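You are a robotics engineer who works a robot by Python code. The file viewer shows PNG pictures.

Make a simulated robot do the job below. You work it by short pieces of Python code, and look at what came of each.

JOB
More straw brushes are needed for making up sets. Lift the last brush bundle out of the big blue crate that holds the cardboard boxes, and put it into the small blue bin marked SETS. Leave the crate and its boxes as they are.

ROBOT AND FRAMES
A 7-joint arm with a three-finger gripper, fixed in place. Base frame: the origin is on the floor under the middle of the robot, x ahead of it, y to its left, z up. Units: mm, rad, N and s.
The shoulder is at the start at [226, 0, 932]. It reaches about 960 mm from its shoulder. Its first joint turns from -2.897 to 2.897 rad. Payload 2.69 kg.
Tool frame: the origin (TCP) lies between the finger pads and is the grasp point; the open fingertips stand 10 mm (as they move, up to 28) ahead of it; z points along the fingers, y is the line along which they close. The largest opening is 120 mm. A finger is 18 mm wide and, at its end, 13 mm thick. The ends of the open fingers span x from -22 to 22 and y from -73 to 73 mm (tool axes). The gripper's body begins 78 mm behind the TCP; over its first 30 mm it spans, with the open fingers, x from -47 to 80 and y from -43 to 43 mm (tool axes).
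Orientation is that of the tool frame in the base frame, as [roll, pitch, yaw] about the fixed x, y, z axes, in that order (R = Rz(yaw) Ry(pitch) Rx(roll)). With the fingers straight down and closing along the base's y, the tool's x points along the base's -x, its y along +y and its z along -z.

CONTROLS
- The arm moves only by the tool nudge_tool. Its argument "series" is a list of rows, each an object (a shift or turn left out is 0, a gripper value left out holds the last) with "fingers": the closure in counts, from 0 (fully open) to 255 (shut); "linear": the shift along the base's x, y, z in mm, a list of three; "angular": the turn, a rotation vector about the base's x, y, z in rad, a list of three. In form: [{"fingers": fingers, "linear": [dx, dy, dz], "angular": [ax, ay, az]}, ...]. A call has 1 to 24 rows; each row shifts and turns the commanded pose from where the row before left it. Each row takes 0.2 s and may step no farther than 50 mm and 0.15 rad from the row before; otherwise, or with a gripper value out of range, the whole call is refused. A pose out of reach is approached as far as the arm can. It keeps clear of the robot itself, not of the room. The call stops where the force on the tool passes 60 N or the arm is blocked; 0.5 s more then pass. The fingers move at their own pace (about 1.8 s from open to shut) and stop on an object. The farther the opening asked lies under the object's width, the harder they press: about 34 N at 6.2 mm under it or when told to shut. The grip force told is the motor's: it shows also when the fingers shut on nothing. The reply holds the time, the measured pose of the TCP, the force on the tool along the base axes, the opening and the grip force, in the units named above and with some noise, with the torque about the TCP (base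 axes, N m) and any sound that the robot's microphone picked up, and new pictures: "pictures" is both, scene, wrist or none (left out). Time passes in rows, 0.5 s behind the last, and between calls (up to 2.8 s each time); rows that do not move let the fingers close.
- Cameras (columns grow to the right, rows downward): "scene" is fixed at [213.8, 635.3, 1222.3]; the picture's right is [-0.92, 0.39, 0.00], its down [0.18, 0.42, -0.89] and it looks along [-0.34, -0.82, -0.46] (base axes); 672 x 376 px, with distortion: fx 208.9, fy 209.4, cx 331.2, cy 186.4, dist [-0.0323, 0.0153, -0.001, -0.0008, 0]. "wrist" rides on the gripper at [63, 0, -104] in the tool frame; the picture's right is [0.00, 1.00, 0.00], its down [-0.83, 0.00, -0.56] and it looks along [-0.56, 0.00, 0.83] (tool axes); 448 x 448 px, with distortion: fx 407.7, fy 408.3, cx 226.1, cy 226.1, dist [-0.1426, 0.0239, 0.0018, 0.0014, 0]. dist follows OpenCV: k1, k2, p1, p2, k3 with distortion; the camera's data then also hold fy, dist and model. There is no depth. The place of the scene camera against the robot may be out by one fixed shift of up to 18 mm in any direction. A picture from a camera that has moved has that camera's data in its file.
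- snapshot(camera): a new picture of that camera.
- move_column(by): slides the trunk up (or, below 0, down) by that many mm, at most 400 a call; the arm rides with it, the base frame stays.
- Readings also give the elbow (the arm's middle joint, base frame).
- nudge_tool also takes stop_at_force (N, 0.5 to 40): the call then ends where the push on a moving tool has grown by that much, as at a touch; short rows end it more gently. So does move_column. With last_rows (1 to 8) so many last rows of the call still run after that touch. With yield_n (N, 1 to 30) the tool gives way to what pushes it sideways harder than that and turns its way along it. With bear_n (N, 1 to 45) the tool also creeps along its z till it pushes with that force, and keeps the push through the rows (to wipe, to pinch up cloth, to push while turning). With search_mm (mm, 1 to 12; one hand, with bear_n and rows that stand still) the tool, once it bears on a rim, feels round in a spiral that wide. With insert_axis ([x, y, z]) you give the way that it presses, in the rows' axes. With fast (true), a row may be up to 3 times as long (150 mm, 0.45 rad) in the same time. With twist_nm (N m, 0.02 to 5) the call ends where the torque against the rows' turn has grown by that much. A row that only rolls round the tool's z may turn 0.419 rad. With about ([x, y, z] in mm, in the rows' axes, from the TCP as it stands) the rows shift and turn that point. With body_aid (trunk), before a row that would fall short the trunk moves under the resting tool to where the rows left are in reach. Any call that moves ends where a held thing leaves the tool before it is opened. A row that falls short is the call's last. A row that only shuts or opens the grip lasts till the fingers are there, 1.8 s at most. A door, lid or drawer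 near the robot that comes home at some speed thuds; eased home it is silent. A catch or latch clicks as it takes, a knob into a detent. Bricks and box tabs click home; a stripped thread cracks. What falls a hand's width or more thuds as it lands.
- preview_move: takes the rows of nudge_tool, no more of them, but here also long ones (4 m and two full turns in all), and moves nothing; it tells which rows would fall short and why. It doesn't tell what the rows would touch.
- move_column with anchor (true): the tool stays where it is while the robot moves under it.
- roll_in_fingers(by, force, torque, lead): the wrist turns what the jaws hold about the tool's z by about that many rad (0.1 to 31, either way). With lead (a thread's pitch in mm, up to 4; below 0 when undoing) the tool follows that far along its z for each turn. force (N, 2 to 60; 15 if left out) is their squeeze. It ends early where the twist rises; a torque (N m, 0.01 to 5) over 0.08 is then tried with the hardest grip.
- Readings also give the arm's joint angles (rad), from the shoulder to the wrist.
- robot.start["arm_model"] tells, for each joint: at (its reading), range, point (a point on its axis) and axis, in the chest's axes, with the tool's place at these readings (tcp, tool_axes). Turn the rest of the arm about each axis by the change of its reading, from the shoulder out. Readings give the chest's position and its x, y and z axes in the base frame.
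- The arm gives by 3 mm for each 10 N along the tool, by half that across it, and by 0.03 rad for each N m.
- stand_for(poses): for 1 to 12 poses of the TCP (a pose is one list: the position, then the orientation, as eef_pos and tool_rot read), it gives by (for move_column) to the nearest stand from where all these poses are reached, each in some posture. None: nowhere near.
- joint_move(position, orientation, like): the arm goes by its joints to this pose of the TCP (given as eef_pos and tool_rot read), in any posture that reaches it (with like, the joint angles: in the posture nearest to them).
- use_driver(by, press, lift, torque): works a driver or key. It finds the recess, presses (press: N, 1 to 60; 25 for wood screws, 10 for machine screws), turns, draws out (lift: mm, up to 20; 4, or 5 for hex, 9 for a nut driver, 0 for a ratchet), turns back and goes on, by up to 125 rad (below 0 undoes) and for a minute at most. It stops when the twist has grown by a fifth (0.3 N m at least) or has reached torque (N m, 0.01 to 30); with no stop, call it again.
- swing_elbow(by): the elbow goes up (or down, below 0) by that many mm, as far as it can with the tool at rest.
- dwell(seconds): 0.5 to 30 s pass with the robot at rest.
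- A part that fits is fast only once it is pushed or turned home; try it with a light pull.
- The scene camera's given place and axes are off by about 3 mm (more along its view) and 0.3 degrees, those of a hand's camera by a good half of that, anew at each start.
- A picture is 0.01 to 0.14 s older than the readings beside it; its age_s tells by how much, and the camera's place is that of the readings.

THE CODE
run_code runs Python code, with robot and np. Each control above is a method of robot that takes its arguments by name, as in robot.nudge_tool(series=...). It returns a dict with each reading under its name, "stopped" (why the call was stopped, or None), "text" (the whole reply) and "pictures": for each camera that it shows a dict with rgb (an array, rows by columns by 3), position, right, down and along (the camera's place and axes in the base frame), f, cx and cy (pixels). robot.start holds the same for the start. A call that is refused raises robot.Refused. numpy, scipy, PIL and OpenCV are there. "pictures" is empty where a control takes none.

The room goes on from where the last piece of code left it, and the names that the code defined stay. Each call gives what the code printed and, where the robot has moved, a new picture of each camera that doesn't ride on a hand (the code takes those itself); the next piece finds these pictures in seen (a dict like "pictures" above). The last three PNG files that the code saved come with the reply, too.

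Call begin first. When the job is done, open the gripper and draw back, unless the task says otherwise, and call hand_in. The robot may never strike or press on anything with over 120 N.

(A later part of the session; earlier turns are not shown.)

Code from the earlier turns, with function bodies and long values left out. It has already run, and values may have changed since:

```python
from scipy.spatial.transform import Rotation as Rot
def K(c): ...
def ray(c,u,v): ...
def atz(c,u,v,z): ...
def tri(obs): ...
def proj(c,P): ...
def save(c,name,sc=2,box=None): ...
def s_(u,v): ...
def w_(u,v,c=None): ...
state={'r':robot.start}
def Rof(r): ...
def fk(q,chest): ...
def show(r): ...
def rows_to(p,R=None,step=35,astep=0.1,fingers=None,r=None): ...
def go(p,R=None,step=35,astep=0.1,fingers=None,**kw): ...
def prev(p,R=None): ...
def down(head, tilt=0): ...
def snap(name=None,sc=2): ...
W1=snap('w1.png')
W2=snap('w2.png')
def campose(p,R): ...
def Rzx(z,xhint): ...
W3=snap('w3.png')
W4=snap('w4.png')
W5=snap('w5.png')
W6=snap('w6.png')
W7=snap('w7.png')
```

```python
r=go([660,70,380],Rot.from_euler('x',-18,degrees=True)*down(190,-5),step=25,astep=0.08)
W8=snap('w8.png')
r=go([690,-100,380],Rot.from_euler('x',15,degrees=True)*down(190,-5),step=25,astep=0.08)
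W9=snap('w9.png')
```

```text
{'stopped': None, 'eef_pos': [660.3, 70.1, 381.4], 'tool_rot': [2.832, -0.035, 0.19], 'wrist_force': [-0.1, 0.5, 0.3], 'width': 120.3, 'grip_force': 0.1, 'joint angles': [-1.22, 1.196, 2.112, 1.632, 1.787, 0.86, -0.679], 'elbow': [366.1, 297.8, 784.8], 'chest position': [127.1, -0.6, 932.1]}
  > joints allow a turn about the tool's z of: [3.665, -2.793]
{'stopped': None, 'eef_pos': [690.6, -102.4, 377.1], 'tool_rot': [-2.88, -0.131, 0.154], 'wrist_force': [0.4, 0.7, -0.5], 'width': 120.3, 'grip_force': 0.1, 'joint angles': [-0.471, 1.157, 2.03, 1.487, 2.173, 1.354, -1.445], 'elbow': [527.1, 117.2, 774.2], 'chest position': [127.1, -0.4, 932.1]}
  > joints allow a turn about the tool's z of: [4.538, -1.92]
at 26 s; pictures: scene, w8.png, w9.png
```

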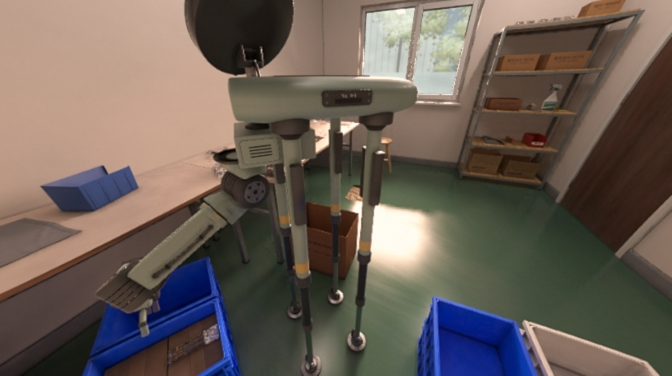

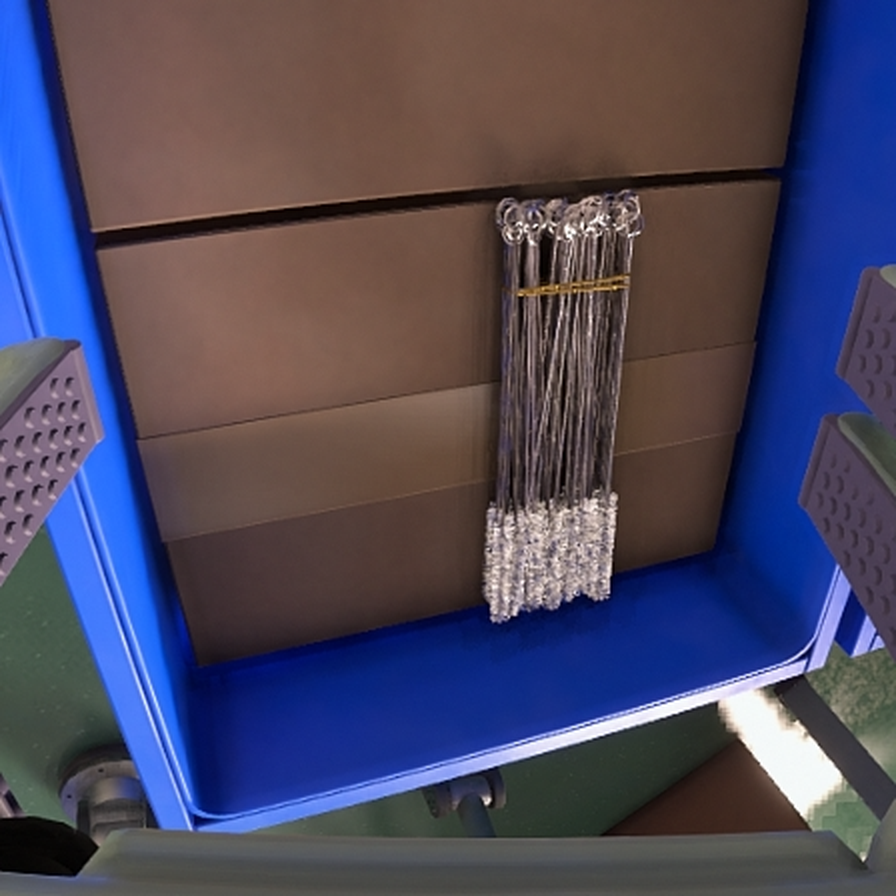

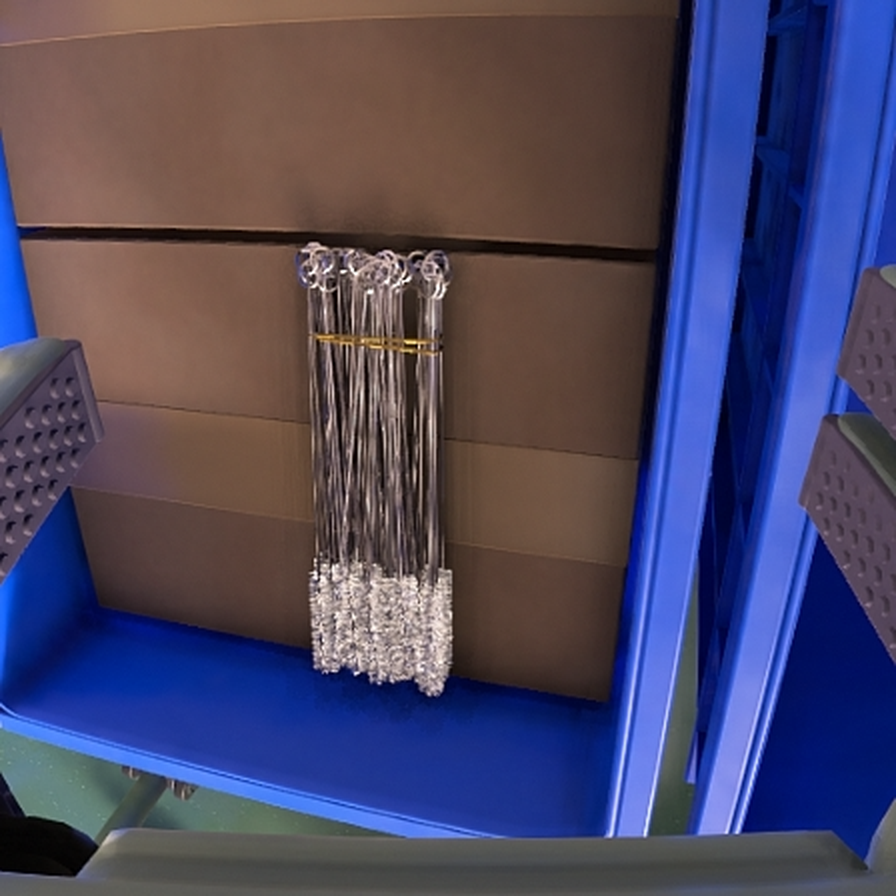

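```python
print('box near +y',tri([w_(157,604,W7),w_(199,665,W8),w_(98,605,W9)]))
print('box near -y',tri([w_(672,597,W7),w_(716,549,W8),w_(609,702,W9)]))
print('box far +y',tri([w_(71,234,W7),w_(96,250,W8),w_(20,240,W9)]))
print('box far -y',tri([w_(720,213,W7),w_(780,180,W8),w_(655,263,W9)]))
print('band +y',tri([w_(420,302,W7),w_(518,293,W8),w_(316,337,W9)]))
print('band -y',tri([w_(537,301,W7),w_(628,281,W8),w_(438,347,W9)]))
print('mid loop',tri([w_(479,239,W7),w_(571,222,W8),w_(375,271,W9)]))
print('bristle tip -y',tri([w_(526,620,W7),w_(602,600,W8),w_(433,695,W9)]))
print('bristle tip +y',tri([w_(416,620,W7),w_(497,621,W8),w_(322,672,W9)]))
print('crate near +y',tri([w_(78,743,W7),w_(178,511,W6),w_(260,361,W5)]))
print('crate near -y',tri([w_(745,737,W7),w_(664,507,W6),w_(611,323,W5),w_(824,668,W8)]))
for c,n,b in [(W7,'a.png',(170,90,310,320)),(W8,'b.png',(210,85,350,315)),(W9,'c.png',(120,115,260,355))]: save(c,n,4.5,b)
```

```text
box near +y (array([442.469,  92.934, 204.498]), [0.6, 0.5, 0.8])
box near -y (array([ 495.748, -167.309,  207.019]), [1.1, 0.7, 0.8])
box far +y (array([629.715, 131.637, 201.811]), [0.4, 0.6, 0.4])
box far -y (array([ 683.772, -129.374,  204.253]), [1.0, 0.6, 0.6])
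band +y (array([628.233, -16.942, 215.446]), [1.1, 0.7, 0.6])
band -y (array([636.553, -63.377, 213.926]), [1.2, 0.8, 0.7])
mid loop (array([656.475, -34.882, 210.304]), [0.2, 0.9, 1.0])
bristle tip -y (array([482.337, -92.695, 223.594]), [1.1, 1.0, 1.1])
bristle tip +y (array([471.915, -40.284, 221.799]), [1.3, 0.7, 0.8])
crate near +y (array([415.772, 110.008, 279.036]), [0.5, 1.2, 0.8])
crate near -y (array([ 477.076, -191.323,  281.069]), [1.5, 0.5, 1.5, 0.7])
at 26 s; pictures: a.png, b.png, c.png
```

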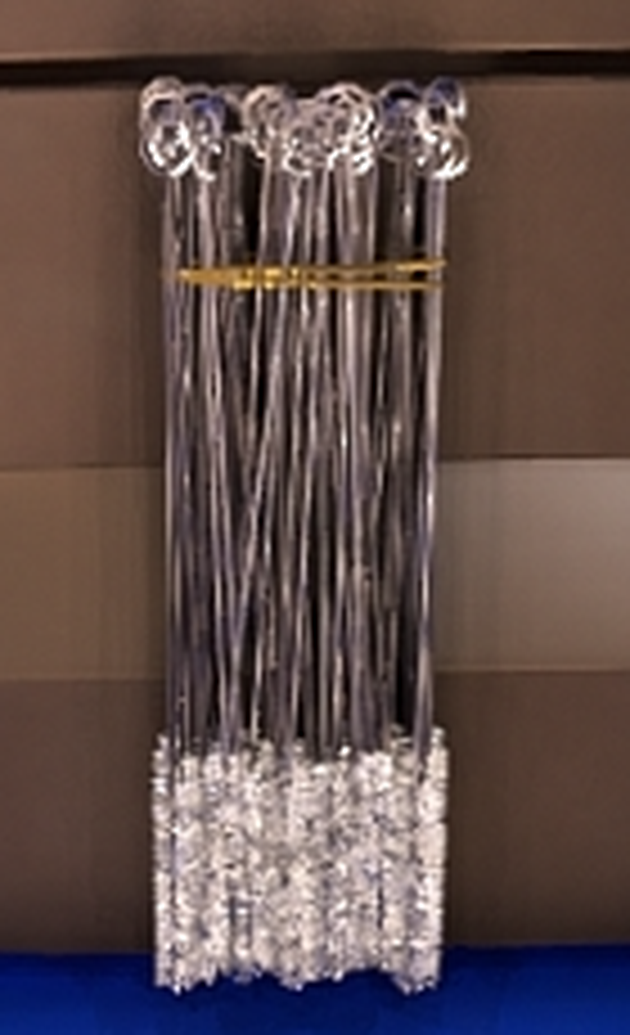

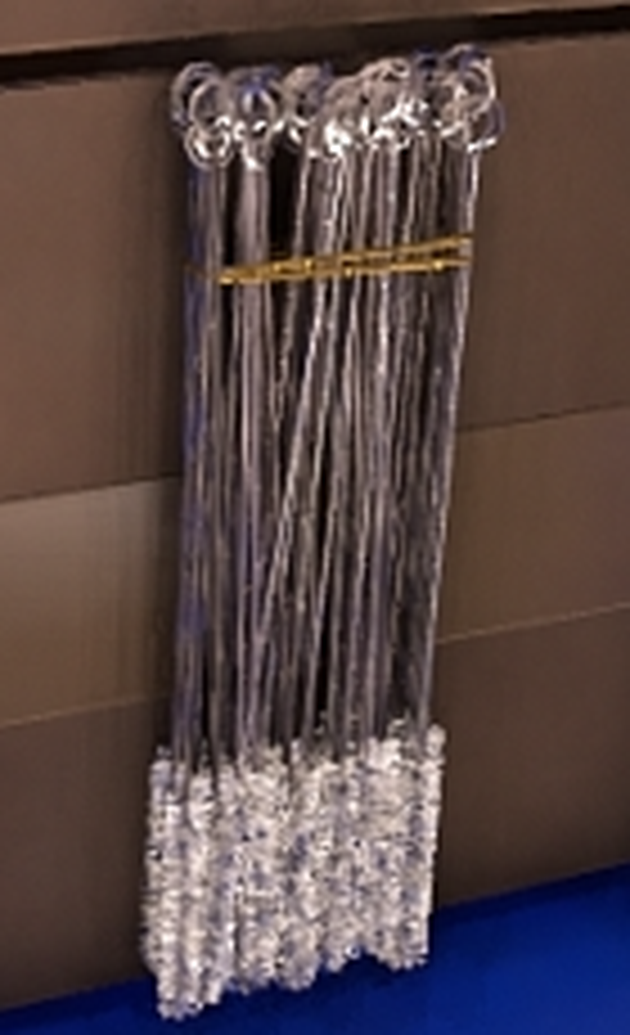

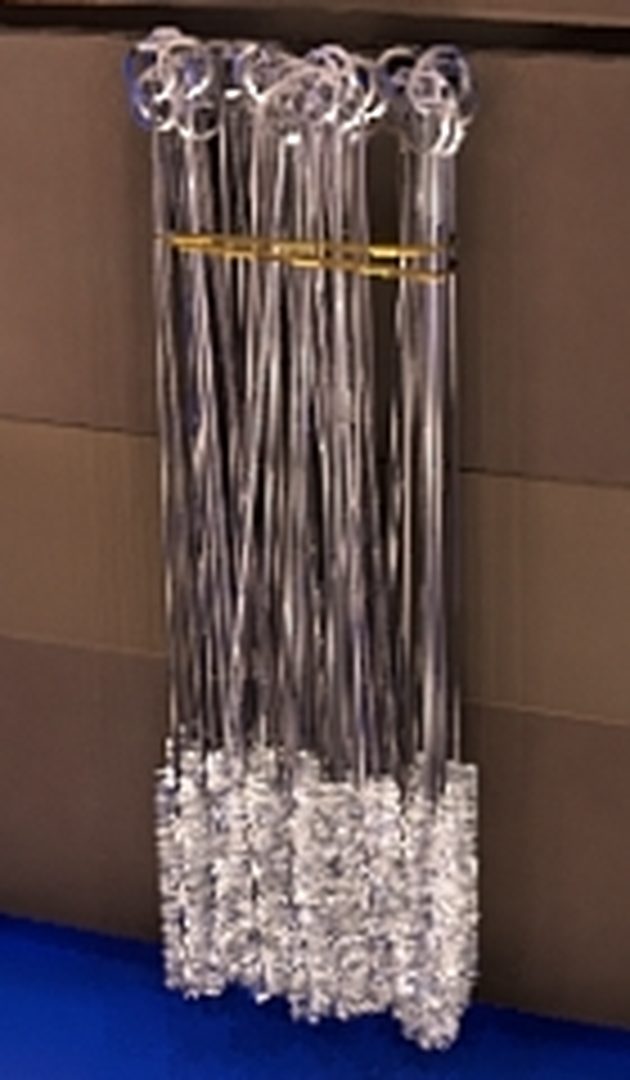

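```python
from scipy.optimize import minimize
nv=np.array([.903,-.43,0]);nv/=np.linalg.norm(nv);uv=np.array([-nv[1],nv[0],0]);B=np.stack([nv,uv,[0,0,1]],1);SH=np.array([226.,0,0])
for p in [(869,-461,844),(1003,-523,844),(903,-733,844),(774,-661,844),(824,-554,844),(996,-527,722),(901,-726,722),(883,-472,722),(786,-677,722),(994,-531,830),(871,-471,830)]:
    print(p,B.T@(np.array(p)-SH))
def boxpts(x,y,z,n=(5,5,5)):
    return np.array(np.meshgrid(np.linspace(*x,n[0]),np.linspace(*y,n[1]),np.linspace(*z,n[2]))).reshape(3,-1).T
HAND=np.vstack([boxpts((-47,80),(-44,44),(-108,-78),(8,3,5)),boxpts((-52,90),(-50,50),(-240,-108),(5,3,8)),boxpts((-22,22),(25,47),(-78,24),(3,2,18)),boxpts((-11,11),(-47,-25),(-78,24),(2,2,18))])
# bin walls in the (n,u,z) frame
WALLS=[((779,795),(-378,-138),(700,844)),((921,928),(-378,-138),(700,844)),((779,928),(-152,-136),(700,844)),((779,928),(-378,-366),(700,790)),((600,1100),(-600,100),(600,723))]
def sd(P):
    out=[]
    for w in WALLS:
        lo=np.array([a[0] for a in w]);hi=np.array([a[1] for a in w]);q=np.maximum(lo-P,P-hi)
        out.append((np.linalg.norm(np.maximum(q,0),axis=1)+np.minimum(q.max(1),0)).min())
    return np.array(out)
def bund(g,zc=17): return boxpts((-g,194-g),(-28,28),(zc-8,zc+8),(14,2,2))
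def solve(g,mh=8,reach=712,zc=17,x0=None):
    BU=bund(g,zc);com=np.array([97-g,0,zc])
    R0=Rzx([.72,-.0,-.69],[0.3,1,.3])
    def pose(v): return v[:3]*100,Rot.from_rotvec(v[3:])*R0
    def con(v):
        p,R=pose(v);M=R.as_matrix();w=p-235*M[:,2];b=BU@M.T+p
        return np.r_[sd(HAND@M.T+p)-mh,sd(b)-[4,6,6,6,0],reach-np.linalg.norm([w[0],w[1],max(0,w[2]-1030)]),b[:,0].min()-799,915-b[:,0].max(),b[:,1].min()+360,-158-b[:,1].max()]/100
    best=None;rng=np.random.default_rng(0)
    for k in range(6):
        v0=np.r_[8.6,-2.2,8.6,0,0,0]+rng.normal(0,.08,6)
        s=minimize(lambda v:(pose(v)[0]+pose(v)[1].apply(com))[2]/100+.3*v[2],v0,constraints={'type':'ineq','fun':con},method='SLSQP',options={'maxiter':150})
        if con(s.x).min()>-.01 and (best is None or s.fun<best.fun): best=s
    p,R=pose(best.x);M=R.as_matrix();b=BU@M.T+p
    print(g,'tcp',p,'z',M[:,2],'x',M[:,0],'com h',(p+M@com)[2]-722,'low',b[:,2].min()-722,'high',b[:,2].max()-722,'wrist',p-235*M[:,2]);print('   ',con(best.x)*100)
    return SH+B@p,Rot.from_matrix(B@M)
sols={g:solve(g) for g in (100,130,150,165)}
```

```text
(869, -461, 844) [ 778.739 -139.771  844.   ]
(1003, -523, 844) [ 926.378 -138.138  844.   ]
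(903, -733, 844) [ 926.378 -370.732  844.   ]
(774, -661, 844) [ 778.954 -361.187  844.   ]
(824, -554, 844) [ 778.094 -243.084  844.   ]
(996, -527, 722) [ 921.778 -144.759  722.   ]
(901, -726, 722) [ 921.563 -365.272  722.   ]
(883, -472, 722) [ 796.108 -143.684  722.   ]
(786, -677, 722) [ 796.667 -370.474  722.   ]
(994, -531, 830) [ 921.692 -149.23   830.   ]
(871, -471, 830) [ 784.844 -147.94   830.   ]
100 tcp [ 858.763 -255.57   866.508] z [ 0.813 -0.036 -0.581] x [0.222 0.942 0.253] com h 133.87082958846372 low 83.06462664011042 high 184.67703253681702 wrist [ 667.702 -247.221 1003.076]
    [ -0.     32.434  47.059 102.947  82.422  29.839  31.522   6.011  22.941  82.065  -0.     29.839   0.      0.      0.   ]
130 tcp [ 859.982 -262.759  846.608] z [ 0.849 -0.    -0.528] x [ 0.528 -0.     0.849] com h 87.60638182713842 low 1.000000164631615 high 174.21276348964523 wrist [ 660.394 -262.759  970.662]
    [ 2.791 22.275 55.759 53.65  84.254  0.    22.505 76.759 69.241  0.     1.252  0.     0.    69.241 76.759]
150 tcp [ 864.983 -209.304  850.053] z [ 0.811  0.081 -0.58 ] x [0.411 0.627 0.662] com h 83.13258732050974 low 1.0000002017261522 high 165.26517443929333 wrist [ 674.432 -228.222  986.279]
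    [  0.     14.311   4.066 113.098  75.509  -0.     17.157   3.492  35.63    0.     -0.     -0.      0.     35.63    0.   ]
165 tcp [ 871.008 -201.406  848.724] z [ 0.806  0.018 -0.592] x [0.407 0.708 0.577] com h 77.44491486970185 low 1.0000000055023293 high 153.88982973390125 wrist [ 681.634 -205.716  987.807]
    [  0.     11.893  -0.    122.075  70.709   0.     12.351   2.649  22.162   0.     -0.      0.      0.     22.162   2.649]
at 26 s; pictures: none, as the robot has not moved
```

```python
band=np.array([632.4,-40.2,209]);tip=np.array([477.1,-66.5,212])
print('heading',np.degrees(np.arctan2(*(band-tip)[[1,0]])))
r=go([632,-40,340],down(189.6,0),step=25,astep=0.08)
def fing(n,rows=2):
    r=robot.nudge_tool(series=[{'fingers':n}]+[{}]*rows);state['r']=r;show(r);return r
FS={}
FS[0]=(snap(),state['r'])
for n in (150,110):
    r=fing(n);FS[n]=(snap('f%d.png'%n),r)
```

```text
heading 9.611825520515906
{'stopped': None, 'eef_pos': [631.2, -40.9, 340.8], 'tool_rot': [3.135, 0.0, 0.164], 'wrist_force': [0.6, 0.9, 0.3], 'width': 120.3, 'grip_force': 0.0, 'joint angles': [-0.853, 1.127, 2.159, 1.651, 2.124, 1.079, -1.236], 'elbow': [455.9, 221.8, 763.1], 'chest position': [127.2, -0.6, 932.1]}
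  > joints allow a turn about the tool's z of: [4.363, -2.443]
{'stopped': None, 'eef_pos': [631.4, -40.8, 341.0], 'tool_rot': [3.135, 0.0, 0.164], 'wrist_force': [0.8, -0.2, -0.6], 'width': 49.9, 'grip_force': 0.1, 'joint angles': [-0.853, 1.129, 2.159, 1.649, 2.124, 1.079, -1.234], 'elbow': [457.7, 222.2, 759.3], 'chest position': [127.1, -0.5, 932.1]}
  > mean force: [-0.03, -0.1, -0.02]
  > joints allow a turn about the tool's z of: [4.363, -2.443]
{'stopped': None, 'eef_pos': [631.4, -40.8, 341.0], 'tool_rot': [3.135, 0.0, 0.164], 'wrist_force': [-0.4, 0.9, 0.3], 'width': 67.9, 'grip_force': 0.1, 'joint angles': [-0.853, 1.129, 2.159, 1.649, 2.124, 1.079, -1.234], 'elbow': [457.7, 222.2, 759.3], 'chest position': [127.1, -0.5, 932.1]}
  > mean force: [0.11, -0.17, 0.17]
  > joints allow a turn about the tool's z of: [4.363, -2.443]
at 30 s; pictures: scene, f150.png, f110.png
```

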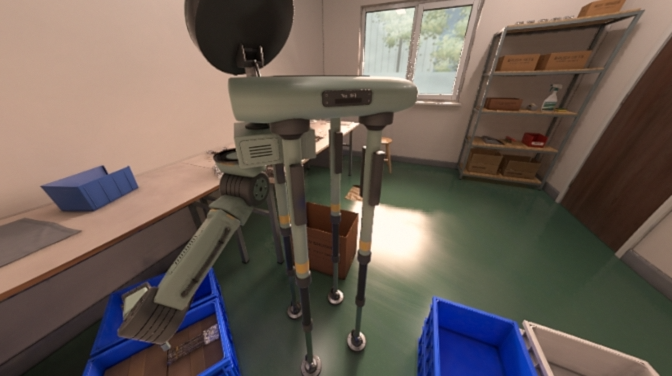

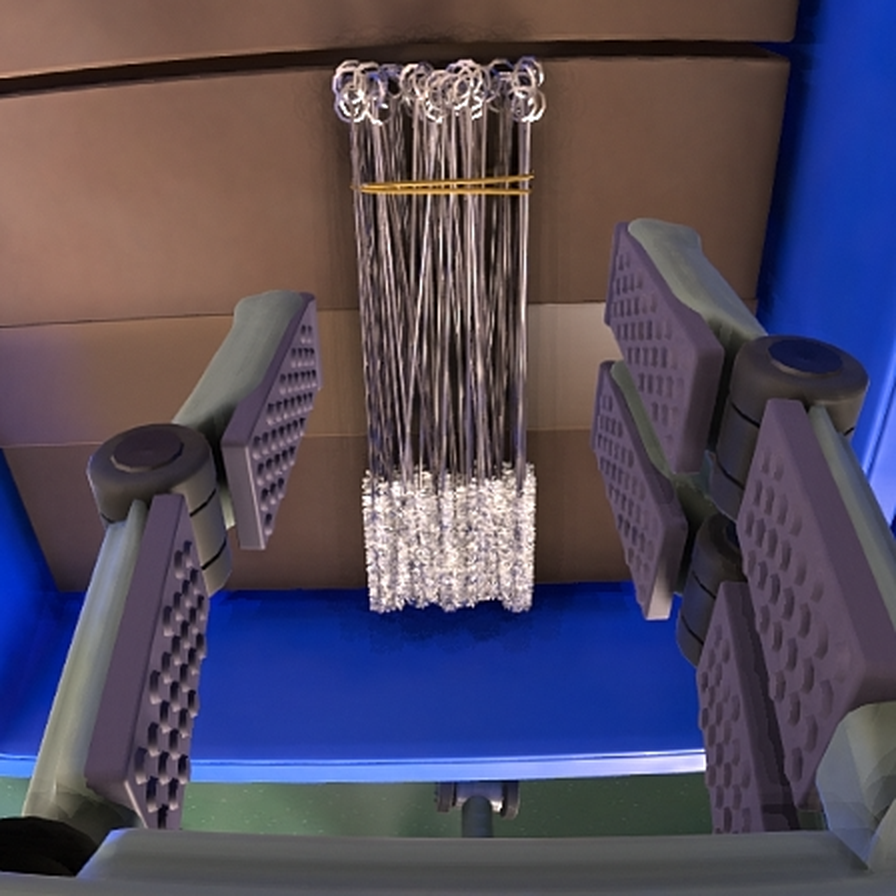

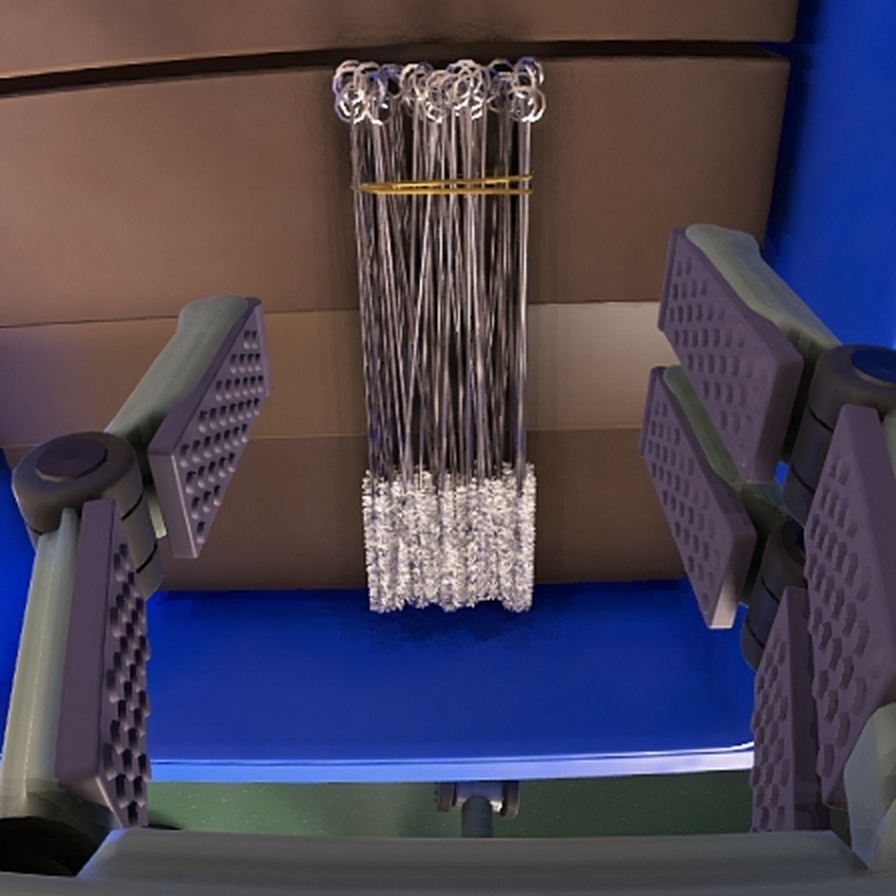

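```python
def toolcam(c,r):
    M=Rof(r).as_matrix();d=dict(c);d['position']=M.T@(np.array(c['position'])-np.array(r['eef_pos']))
    for k in('right','down','along'): d[k]=M.T@np.array(c[k])
    return d
CT=toolcam(*FS[110]);print({k:CT[k] for k in('position','right','down','along')})
def atax(c,u,v,ax,val):
    o,d=ray(c,u/2-.25,v/2-.25);return o+d*(val-o[ax])/d[ax]
for n,wd,pl,pr in [(0,120.3,[(79,341),(103,437)],[(866,269),(836,373),(825,415),(799,503)]),(110,67.9,[(261,299),(271,390)],[(672,230),(658,326),(652,368),(640,450)]),(150,49.9,[(315,295),(321,386)],[(616,225),(605,321),(600,364),(592,446)])]:
    print(n,'single',[atax(CT,*p,0,x) for p,x in zip(pl,(9,-9))])
    print(n,'double',[atax(CT,*p,0,x) for p,x in zip(pr,(22,4,-4,-22))])
c=FS[110][0]
for p in [(353,187),(533,184)]: print('band',atz(*w_(*p,c),213))
for p in [(368,608),(532,608)]: print('tip',atz(*w_(*p,c),219))
for p in [(335,62),(545,60)]: print('loops',atz(*w_(*p,c),208))
print('band +y',tri([w_(420,302,W7),w_(518,293,W8),w_(316,337,W9),w_(362,187,c)]))
print('band -y',tri([w_(537,301,W7),w_(628,281,W8),w_(438,347,W9),w_(533,184,c)]))
print('box far -y',tri([w_(720,213,W7),w_(780,180,W8),w_(655,263,W9),w_(790,58,c)]))
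```

```text
{'position': array([  64.59 ,   -1.293, -104.411]), 'right': array([ 0.003,  1.   , -0.   ]), 'down': array([-0.831,  0.003, -0.556]), 'along': array([-0.556,  0.002,  0.831])}
0 single [array([  9.   , -61.293,  10.818]), array([ -9.   , -61.161,  10.27 ])]
0 double [array([22.   , 61.916, 10.088]), array([ 4.   , 61.488,  9.965]), array([-4.   , 61.604,  9.938]), array([-22.   ,  61.126,   9.214])]
110 single [array([  9.   , -34.455,  26.597]), array([ -9.   , -34.673,  26.323])]
110 double [array([22.   , 35.053, 25.577]), array([ 4.   , 35.293, 26.737]), array([-4.   , 35.101, 25.959]), array([-22.   ,  35.242,  26.188])]
150 single [array([  9.   , -25.19 ,  28.146]), array([ -9.   , -25.534,  27.789])]
150 double [array([22.   , 26.032, 27.563]), array([ 4.   , 26.085, 28.557]), array([-4.   , 25.775, 27.323]), array([-22.   ,  26.058,  27.533])]
band [627.18  -12.351 213.   ]
band [636.391 -62.94  213.   ]
tip [469.624 -34.731 219.   ]
tip [479.789 -97.098 219.   ]
loops [659.81   -3.133 208.   ]
loops [669.618 -59.626 208.   ]
band +y (array([628.372, -16.428, 215.835]), [0.6, 0.9, 1.2, 1.4])
band -y (array([636.579, -63.218, 213.951]), [1.0, 0.9, 0.9, 0.4])
box far -y (array([ 683.749, -129.161,  204.074]), [0.7, 0.8, 0.8, 0.7])
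at 30 s; pictures: none, as the robot has not moved
```

```python
r=go([628,-38.4,256],down(190.2,0),step=15)
r=robot.dwell(seconds=1.0);state['r']=r;show(r)
c=snap('w.png')
for p in [(353,187),(533,184)]: pass
print(proj(c,[[627.2,-12.4,213],[636.4,-62.9,213]])*2)
```

```text
{'stopped': None, 'eef_pos': [627.4, -37.0, 255.1], 'tool_rot': [-3.141, 0.001, 0.178], 'wrist_force': [-0.4, 0.7, 0.7], 'width': 67.9, 'grip_force': 0.1, 'joint angles': [-0.784, 0.986, 2.203, 1.389, 2.162, 0.946, -1.176], 'elbow': [452.6, 183.1, 716.9], 'chest position': [127.1, -0.5, 932.2]}
  > joints allow a turn about the tool's z of: [4.363, -2.443]
{'stopped': None, 'eef_pos': [627.5, -36.7, 255.4], 'tool_rot': [-3.141, 0.0, 0.178], 'wrist_force': [-0.7, -0.6, 0.1], 'width': 67.9, 'grip_force': 0.1, 'joint angles': [-0.784, 0.988, 2.203, 1.391, 2.164, 0.946, -1.178], 'elbow': [452.6, 183.1, 716.9], 'chest position': [127.1, -0.5, 932.1]}
  > mean force: [-0.09, 0.04, -0.12]
[[326.613 286.043]
 [594.395 286.737]]
at 33 s; pictures: scene, w.png
```

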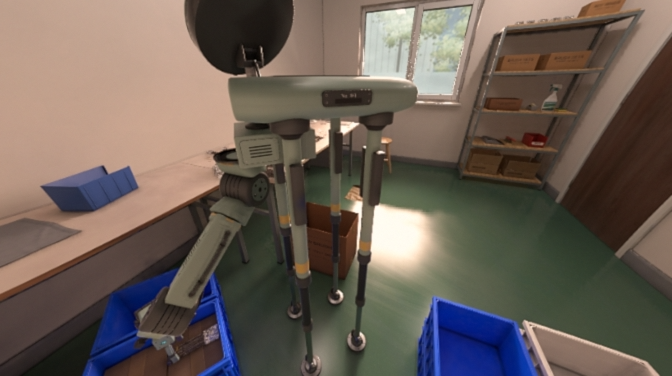

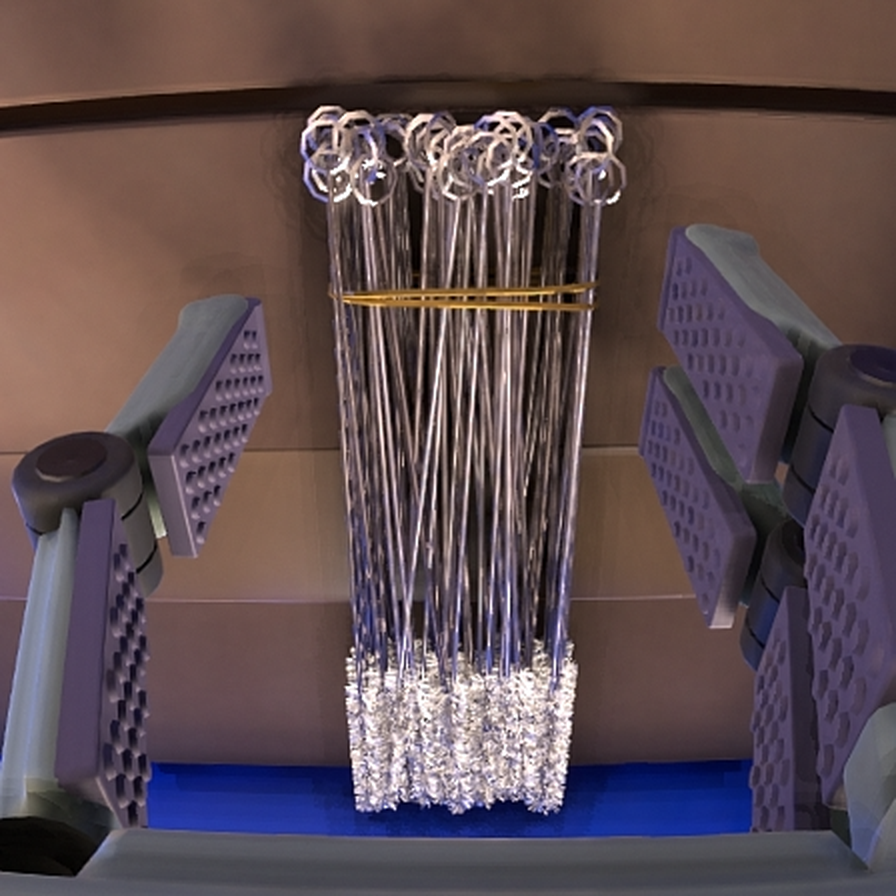

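```python
r=robot.nudge_tool(series=[{'linear':[0,-0.2,-4]}]*5,stop_at_force=3);state['r']=r;show(r)
if not r['stopped']:
    r=robot.nudge_tool(series=[{'linear':[0,0,-0.8]}]*14,stop_at_force=2.5);state['r']=r;show(r)
r=robot.dwell(seconds=1.0);state['r']=r;show(r)
c=snap('w.png')
```

```text
{'stopped': None, 'eef_pos': [628.0, -38.4, 236.6], 'tool_rot': [3.141, 0.0, 0.179], 'wrist_force': [-0.6, 0.1, 0.5], 'width': 67.9, 'grip_force': 0.1, 'joint angles': [-0.756, 0.951, 2.201, 1.318, 2.162, 0.915, -1.155], 'elbow': [453.4, 176.0, 706.8], 'chest position': [127.2, -0.5, 932.1]}
  > joints allow a turn about the tool's z of: [4.363, -2.443]
{'stopped': "stopped in row 9: the force on the tool changed by as much as was asked; the commanded pose now lies on the row's line, as far along as the tool got", 'eef_pos': [627.0, -38.2, 231.1], 'tool_rot': [-3.141, -0.003, 0.178], 'wrist_force': [0.1, -0.2, 0.1], 'width': 67.9, 'grip_force': 0.1, 'joint angles': [-0.747, 0.942, 2.199, 1.295, 2.161, 0.904, -1.147], 'elbow': [449.5, 168.0, 703.7], 'chest position': [127.1, -0.5, 932.1]}
  > joints allow a turn about the tool's z of: [4.363, -2.443]
  > stopped in row 9: the force on the tool changed by as much as was asked; the commanded pose now lies on the row's line, as far along as the tool got
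{'stopped': None, 'eef_pos': [627.0, -38.2, 231.1], 'tool_rot': [-3.141, -0.003, 0.178], 'wrist_force': [0.2, 0.1, 0.0], 'width': 67.9, 'grip_force': 0.1, 'joint angles': [-0.747, 0.942, 2.199, 1.295, 2.161, 0.904, -1.147], 'elbow': [449.5, 168.0, 703.7], 'chest position': [127.1, -0.5, 932.1]}
  > mean force: [0.12, 0.16, -0.05]
at 37 s; pictures: scene, w.png
```

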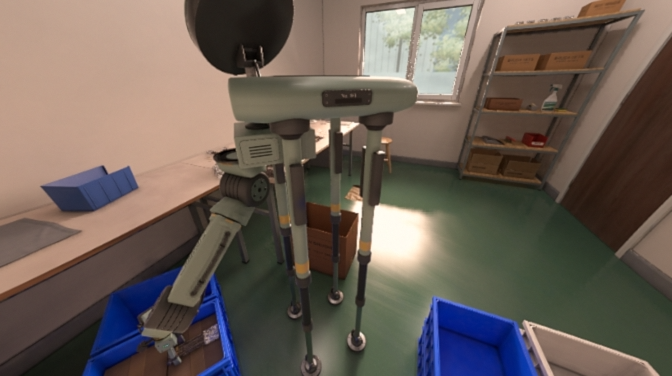

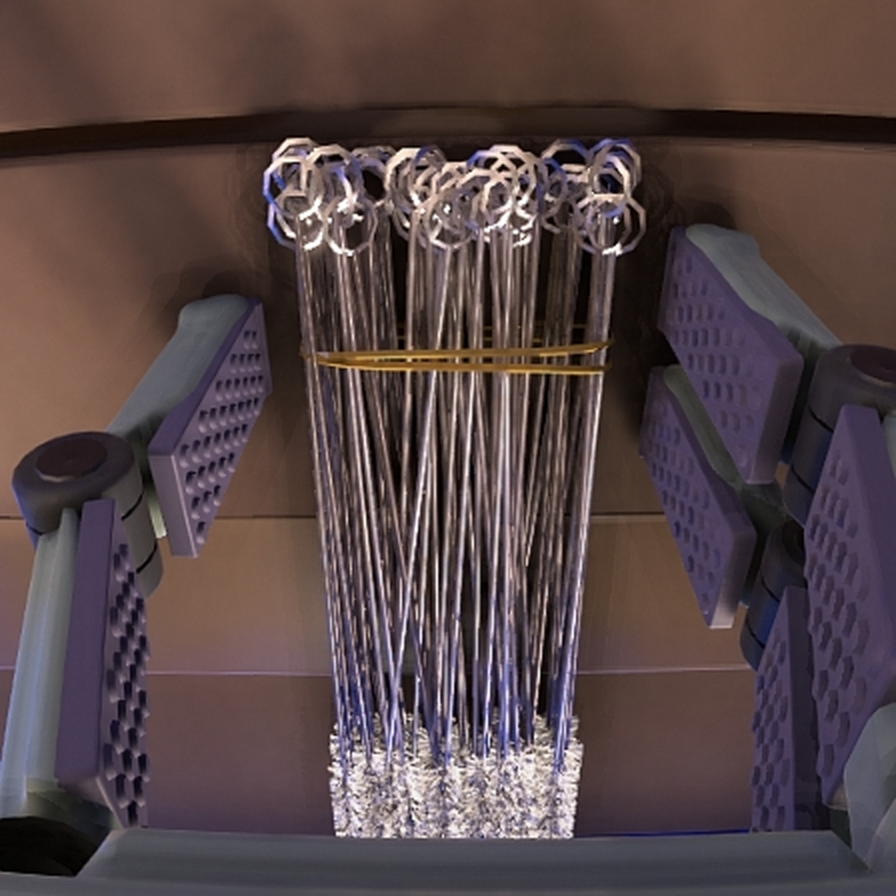

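```python
r=robot.nudge_tool(series=[{'linear':[0,0,1.2]},{'fingers':138},{},{}]);state['r']=r;show(r)
r=fing(172,4)
c=snap('w.png')
```

```text
{'stopped': None, 'eef_pos': [627.9, -37.4, 233.1], 'tool_rot': [-3.141, -0.001, 0.178], 'wrist_force': [0.2, -0.4, 1.8], 'width': 54.6, 'grip_force': 0.0, 'joint angles': [-0.75, 0.944, 2.201, 1.304, 2.162, 0.908, -1.15], 'elbow': [449.7, 173.1, 706.3], 'chest position': [127.0, -0.5, 932.1]}
  > mean force: [0.16, 0.21, 1.08]
  > joints allow a turn about the tool's z of: [4.363, -2.443]
{'stopped': None, 'eef_pos': [627.9, -37.3, 233.3], 'tool_rot': [3.141, 0.002, 0.178], 'wrist_force': [-0.9, -0.4, 4.5], 'width': 52.4, 'grip_force': 34.2, 'joint angles': [-0.749, 0.944, 2.199, 1.302, 2.159, 0.909, -1.148], 'elbow': [449.7, 166.6, 705.8], 'chest position': [126.9, -0.5, 932.2]}
  > mean force: [-0.54, 0.47, 3.41]
  > joints allow a turn about the tool's z of: [4.363, -2.443]
at 41 s; pictures: scene, w.png
```

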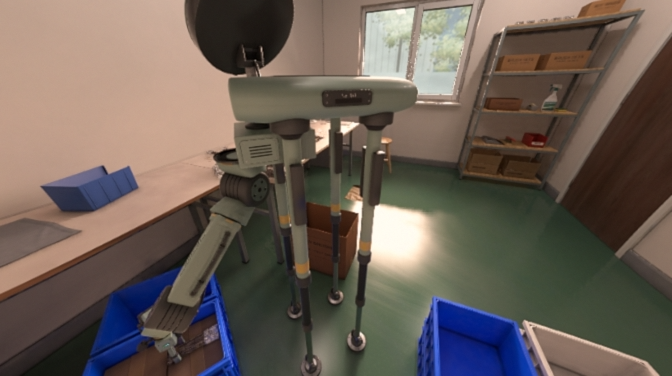

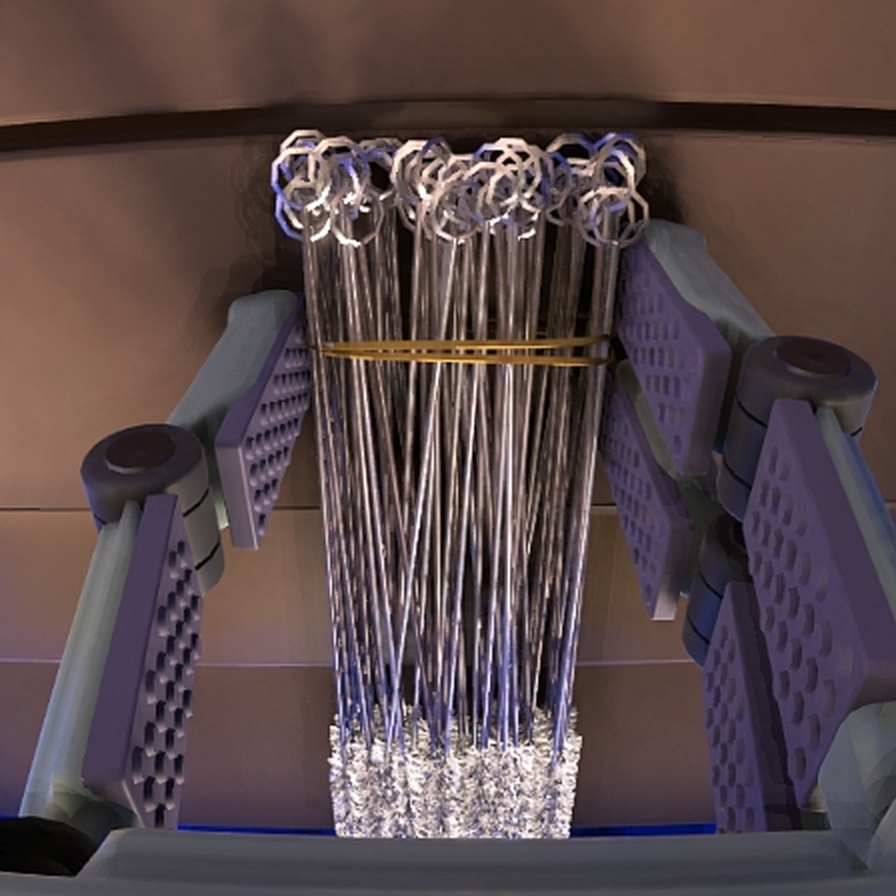

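```python
G0=c
r=robot.nudge_tool(series=[{'linear':[0.3,0.05,3]}]*3+[{'linear':[3,0.5,5]}]*6,stop_at_force=10);state['r']=r;show(r)
r=robot.dwell(seconds=1.5);state['r']=r;show(r);print(r['torque'])
c=snap('w.png')
```

```text
{'stopped': None, 'eef_pos': [646.9, -34.6, 270.8], 'tool_rot': [-3.137, 0.006, 0.18], 'wrist_force': [-0.6, -0.2, 0.6], 'width': 38.8, 'grip_force': 0.1, 'joint angles': [-0.761, 1.016, 2.166, 1.377, 2.112, 0.972, -1.141], 'elbow': [463.6, 183.3, 726.4], 'chest position': [127.1, -0.5, 932.1]}
  > joints allow a turn about the tool's z of: [4.363, -2.443]
{'stopped': None, 'eef_pos': [647.0, -34.6, 270.8], 'tool_rot': [-3.137, 0.004, 0.18], 'wrist_force': [-0.4, 0.8, 0.2], 'width': 38.8, 'grip_force': 0.1, 'joint angles': [-0.761, 1.016, 2.164, 1.377, 2.112, 0.972, -1.141], 'elbow': [460.8, 181.1, 726.8], 'chest position': [127.1, -0.5, 932.1]}
  > mean force: [0.07, -0.17, 0.09]
[0.01, 0.02, 0.01]
at 44 s; pictures: scene, w.png
```

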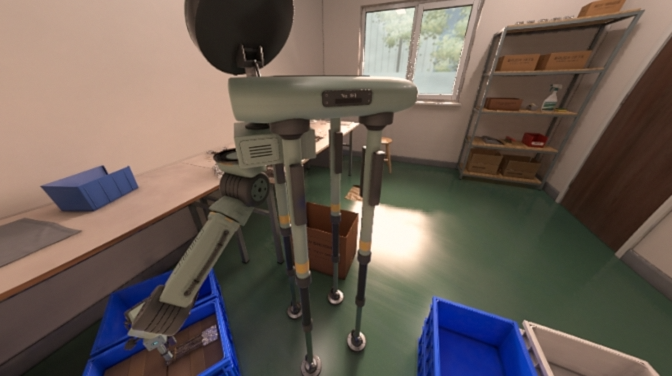

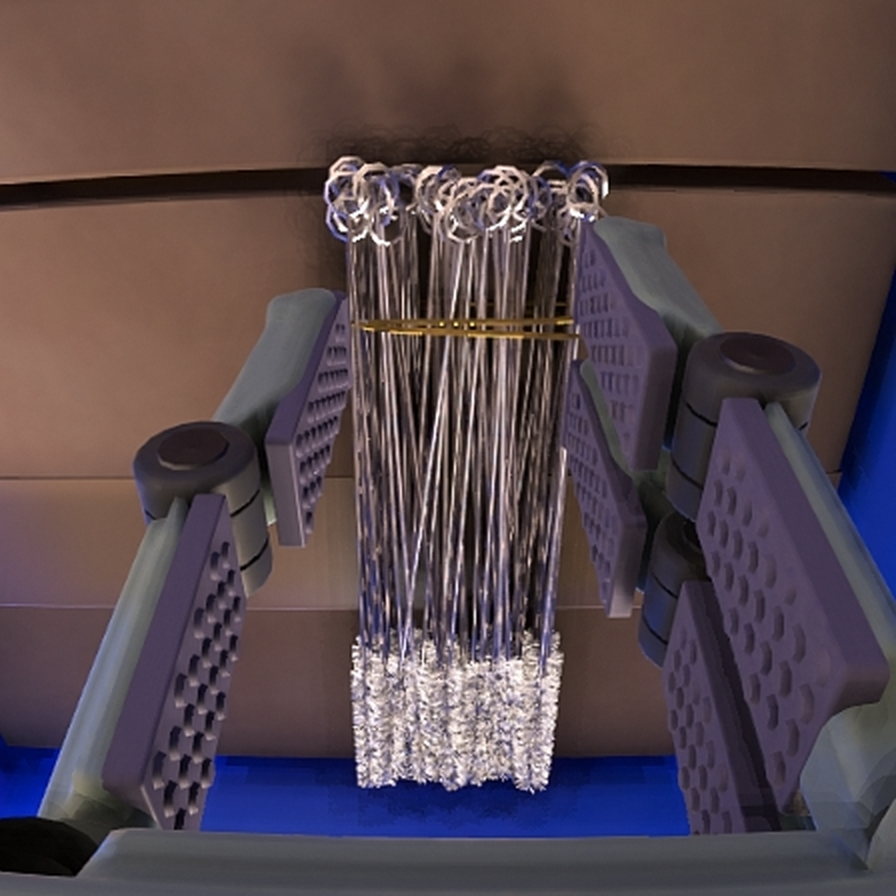

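```python
c1=c
for p in [(352,326),(585,326)]: print('band',atz(*w_(*p,c1),213))
for p in [(357,786),(549,788)]: print('tip',atz(*w_(*p,c1),219))
for p in [(326,158),(609,162)]: print('loops',atz(*w_(*p,c1),208))
for p in [(352,645),(563,655)]: print('bristle start',atz(*w_(*p,c1),217))
r=fing(105)
r=go([590,-44,275],down(190.2,0),step=15)
c2=snap('w.png')
```

```text
band [631.985 -14.749 213.   ]
band [641.337 -64.613 213.   ]
tip [471.582 -34.548 219.   ]
tip [482.567 -96.794 219.   ]
loops [665.943  -4.678 208.   ]
loops [675.651 -61.14  208.   ]
bristle start [536.86 -25.86 217.  ]
bristle start [543.974 -85.031 217.   ]
{'stopped': None, 'eef_pos': [647.0, -34.6, 270.8], 'tool_rot': [-3.137, 0.004, 0.18], 'wrist_force': [-0.9, 0.3, 0.4], 'width': 70.7, 'grip_force': 0.2, 'joint angles': [-0.761, 1.016, 2.164, 1.377, 2.112, 0.972, -1.141], 'elbow': [460.8, 181.1, 726.8], 'chest position': [127.1, -0.5, 932.1]}
  > mean force: [0.03, -0.13, -0.04]
  > joints allow a turn about the tool's z of: [4.363, -2.443]
{'stopped': None, 'eef_pos': [590.9, -44.7, 275.4], 'tool_rot': [-3.141, -0.007, 0.181], 'wrist_force': [0.1, -0.2, 0.0], 'width': 70.7, 'grip_force': 0.0, 'joint angles': [-0.859, 1.021, 2.265, 1.576, 2.251, 0.995, -1.309], 'elbow': [439.0, 205.6, 724.3], 'chest position': [127.1, -0.5, 932.1]}
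  > joints allow a turn about the tool's z of: [4.538, -2.269]
at 47 s; pictures: scene, w.png
```

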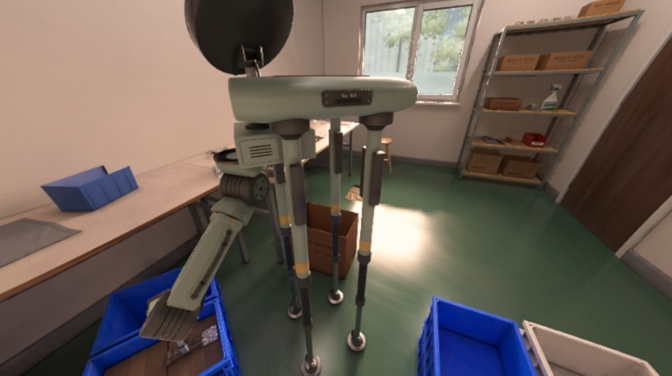

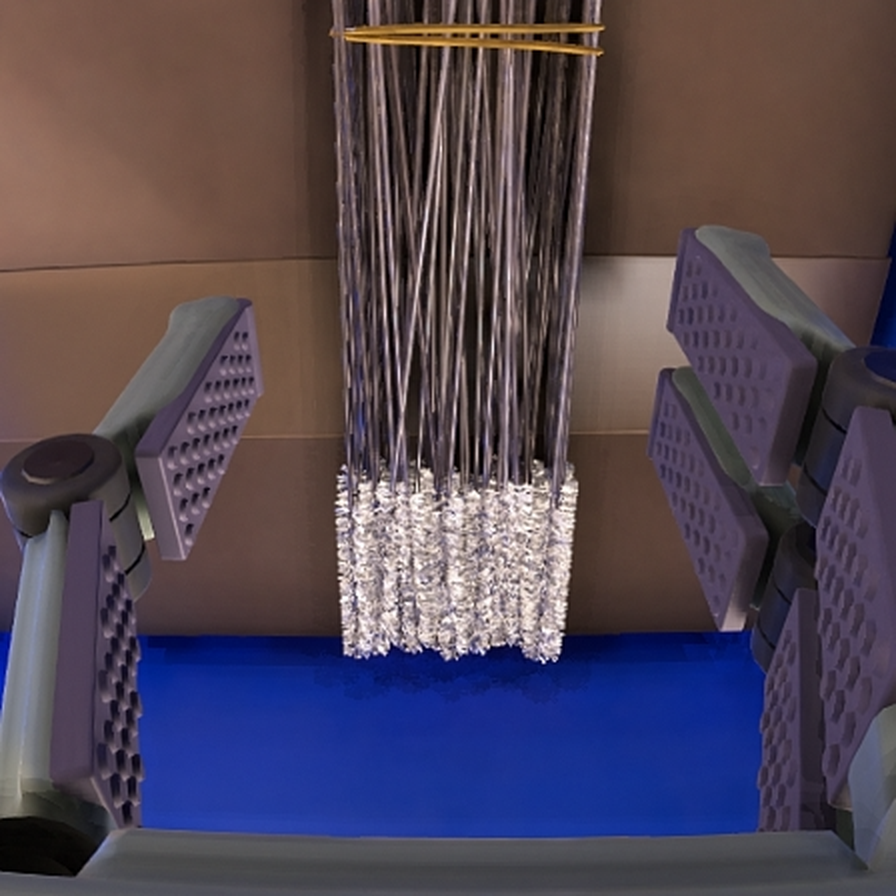

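```python
print('band +y',tri([w_(362,326,c1),w_(343,34,c2)]))
print('tip -y',tri([w_(535,790,c1),w_(548,661,c2)]))
print('tip +y',tri([w_(366,786,c1),w_(353,659,c2)]))
for p in [(332,34),(603,38)]: print('band',atz(*w_(*p,c2),212))
for p in [(343,657),(561,659)]: print('tip',atz(*w_(*p,c2),219))
mid=np.array([575,-49.5])
r=go([mid[0],mid[1],242],down(189.9,0),step=10)
r=robot.nudge_tool(series=[{'linear':[0,0,-0.8]}]*20,stop_at_force=3);state['r']=r;show(r)
r=robot.dwell(seconds=1.0);state['r']=r;show(r)
c=snap('w.png')
```

```text
band +y (array([632.237, -15.978, 213.177]), [0.9, 0.9])
tip -y (array([479.191, -93.002, 218.015]), [0.0, 0.0])
tip +y (array([466.79 , -37.511, 215.523]), [0.3, 0.3])
band [631.583 -12.827 212.   ]
band [640.457 -63.936 212.   ]
tip [470.867 -34.211 219.   ]
tip [481.709 -96.175 219.   ]
{'stopped': None, 'eef_pos': [574.3, -50.4, 240.1], 'tool_rot': [3.135, 0.002, 0.169], 'wrist_force': [-0.2, 0.3, 0.1], 'width': 70.7, 'grip_force': 0.0, 'joint angles': [-0.845, 0.958, 2.3, 1.494, 2.283, 0.935, -1.299], 'elbow': [434.1, 193.3, 708.9], 'chest position': [127.1, -0.5, 932.1]}
  > joints allow a turn about the tool's z of: [4.538, -2.269]
{'stopped': "stopped in row 17: the force on the tool changed by as much as was asked; the commanded pose now lies on the row's line, as far along as the tool got", 'eef_pos': [573.6, -48.3, 229.9], 'tool_rot': [3.136, 0.003, 0.17], 'wrist_force': [0.5, 0.3, 0.5], 'width': 70.7, 'grip_force': 0.0, 'joint angles': [-0.833, 0.941, 2.302, 1.457, 2.283, 0.92, -1.288], 'elbow': [432.0, 188.2, 700.8], 'chest position': [127.1, -0.5, 932.1]}
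  > joints allow a turn about the tool's z of: [4.538, -2.269]
  > stopped in row 17: the force on the tool changed by as much as was asked; the commanded pose now lies on the row's line, as far along as the tool got
{'stopped': None, 'eef_pos': [573.6, -48.3, 229.9], 'tool_rot': [3.136, 0.003, 0.17], 'wrist_force': [-0.1, 0.2, 0.3], 'width': 70.7, 'grip_force': 0.0, 'joint angles': [-0.833, 0.941, 2.302, 1.457, 2.283, 0.92, -1.288], 'elbow': [431.5, 186.9, 699.9], 'chest position': [127.1, -0.5, 932.1]}
  > mean force: [-0.11, 0.23, 0.3]
at 53 s; pictures: scene, w.png
```

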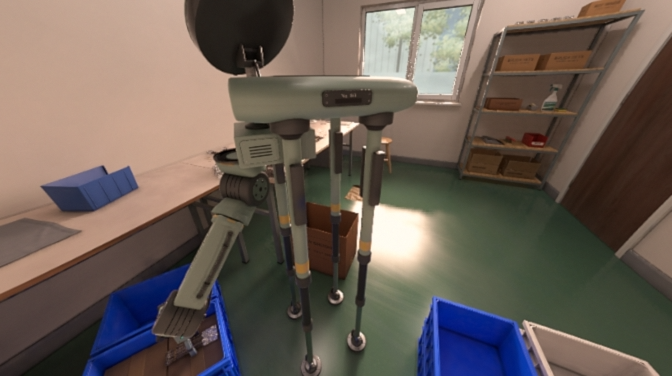

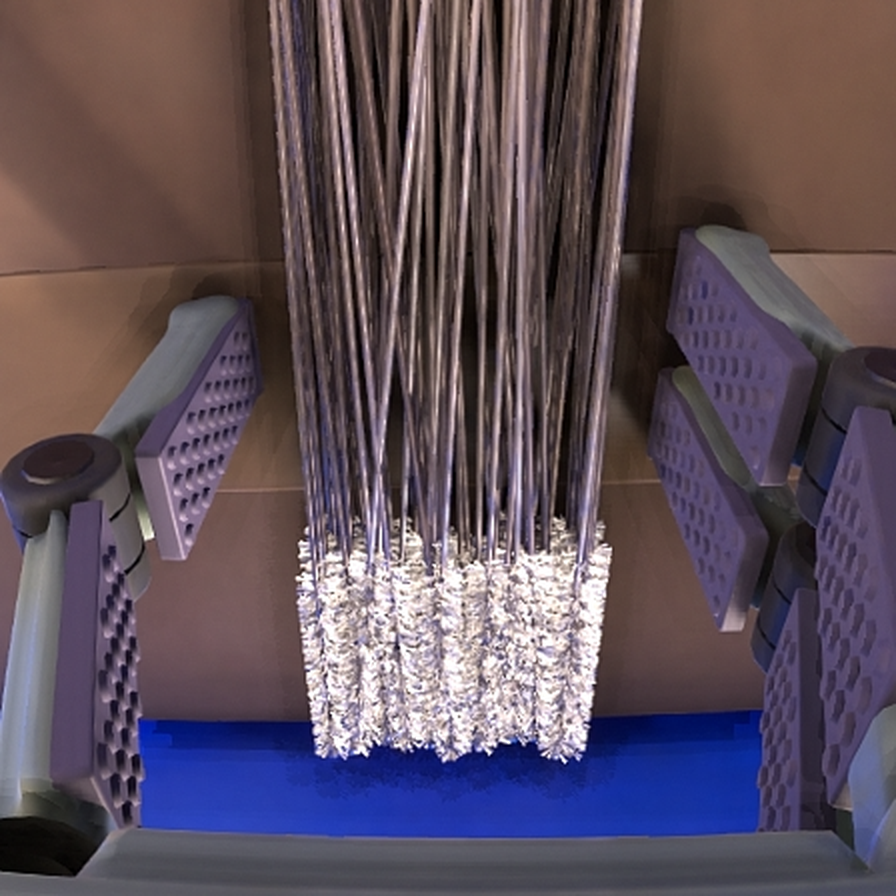

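```python
r=robot.nudge_tool(series=[{'linear':[0,0,0.8]},{'fingers':128},{},{}]);state['r']=r;show(r)
r=fing(172,4)
G0=snap('g0.png')
for i in range(3):
    r=robot.nudge_tool(series=[{'linear':[0,0,1.5]}]*2+[{}]*4);state['r']=r
    print(r['eef_pos'],r['width'],r['grip_force'],r.get('mean force'),r['torque'],r['stopped'])
G1=snap('g1.png')
```

```text
{'stopped': None, 'eef_pos': [574.3, -47.8, 232.3], 'tool_rot': [3.139, 0.001, 0.169], 'wrist_force': [0.5, -0.5, 3.3], 'width': 59.9, 'grip_force': 0.4, 'joint angles': [-0.831, 0.942, 2.3, 1.459, 2.285, 0.925, -1.292], 'elbow': [431.5, 186.9, 699.9], 'chest position': [127.0, -0.5, 932.2]}
  > mean force: [0.2, -0.34, 3.49]
  > joints allow a turn about the tool's z of: [4.538, -2.269]
{'stopped': None, 'eef_pos': [574.9, -48.7, 233.9], 'tool_rot': [3.141, -0.001, 0.169], 'wrist_force': [1.1, 0.3, 4.1], 'width': 53.2, 'grip_force': 33.9, 'joint angles': [-0.831, 0.942, 2.3, 1.463, 2.286, 0.927, -1.293], 'elbow': [431.4, 186.1, 704.6], 'chest position': [126.9, -0.5, 932.2]}
  > mean force: [-0.25, 0.04, 4.95]
  > joints allow a turn about the tool's z of: [4.538, -2.269]
[574.2, -48.7, 234.1] 53.2 33.4 [-0.05, -0.17, -1.31] [0.03, -0.01, 0.01] None
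[574.0, -48.7, 236.6] 53.2 34.1 [-0.03, 0.5, -1.0] [0.0, -0.01, -0.02] None
[573.4, -49.7, 239.5] 53.2 33.9 [-0.17, 0.14, -0.67] [0.02, 0.0, 0.0] None
at 60 s; pictures: scene, g0.png, g1.png
```

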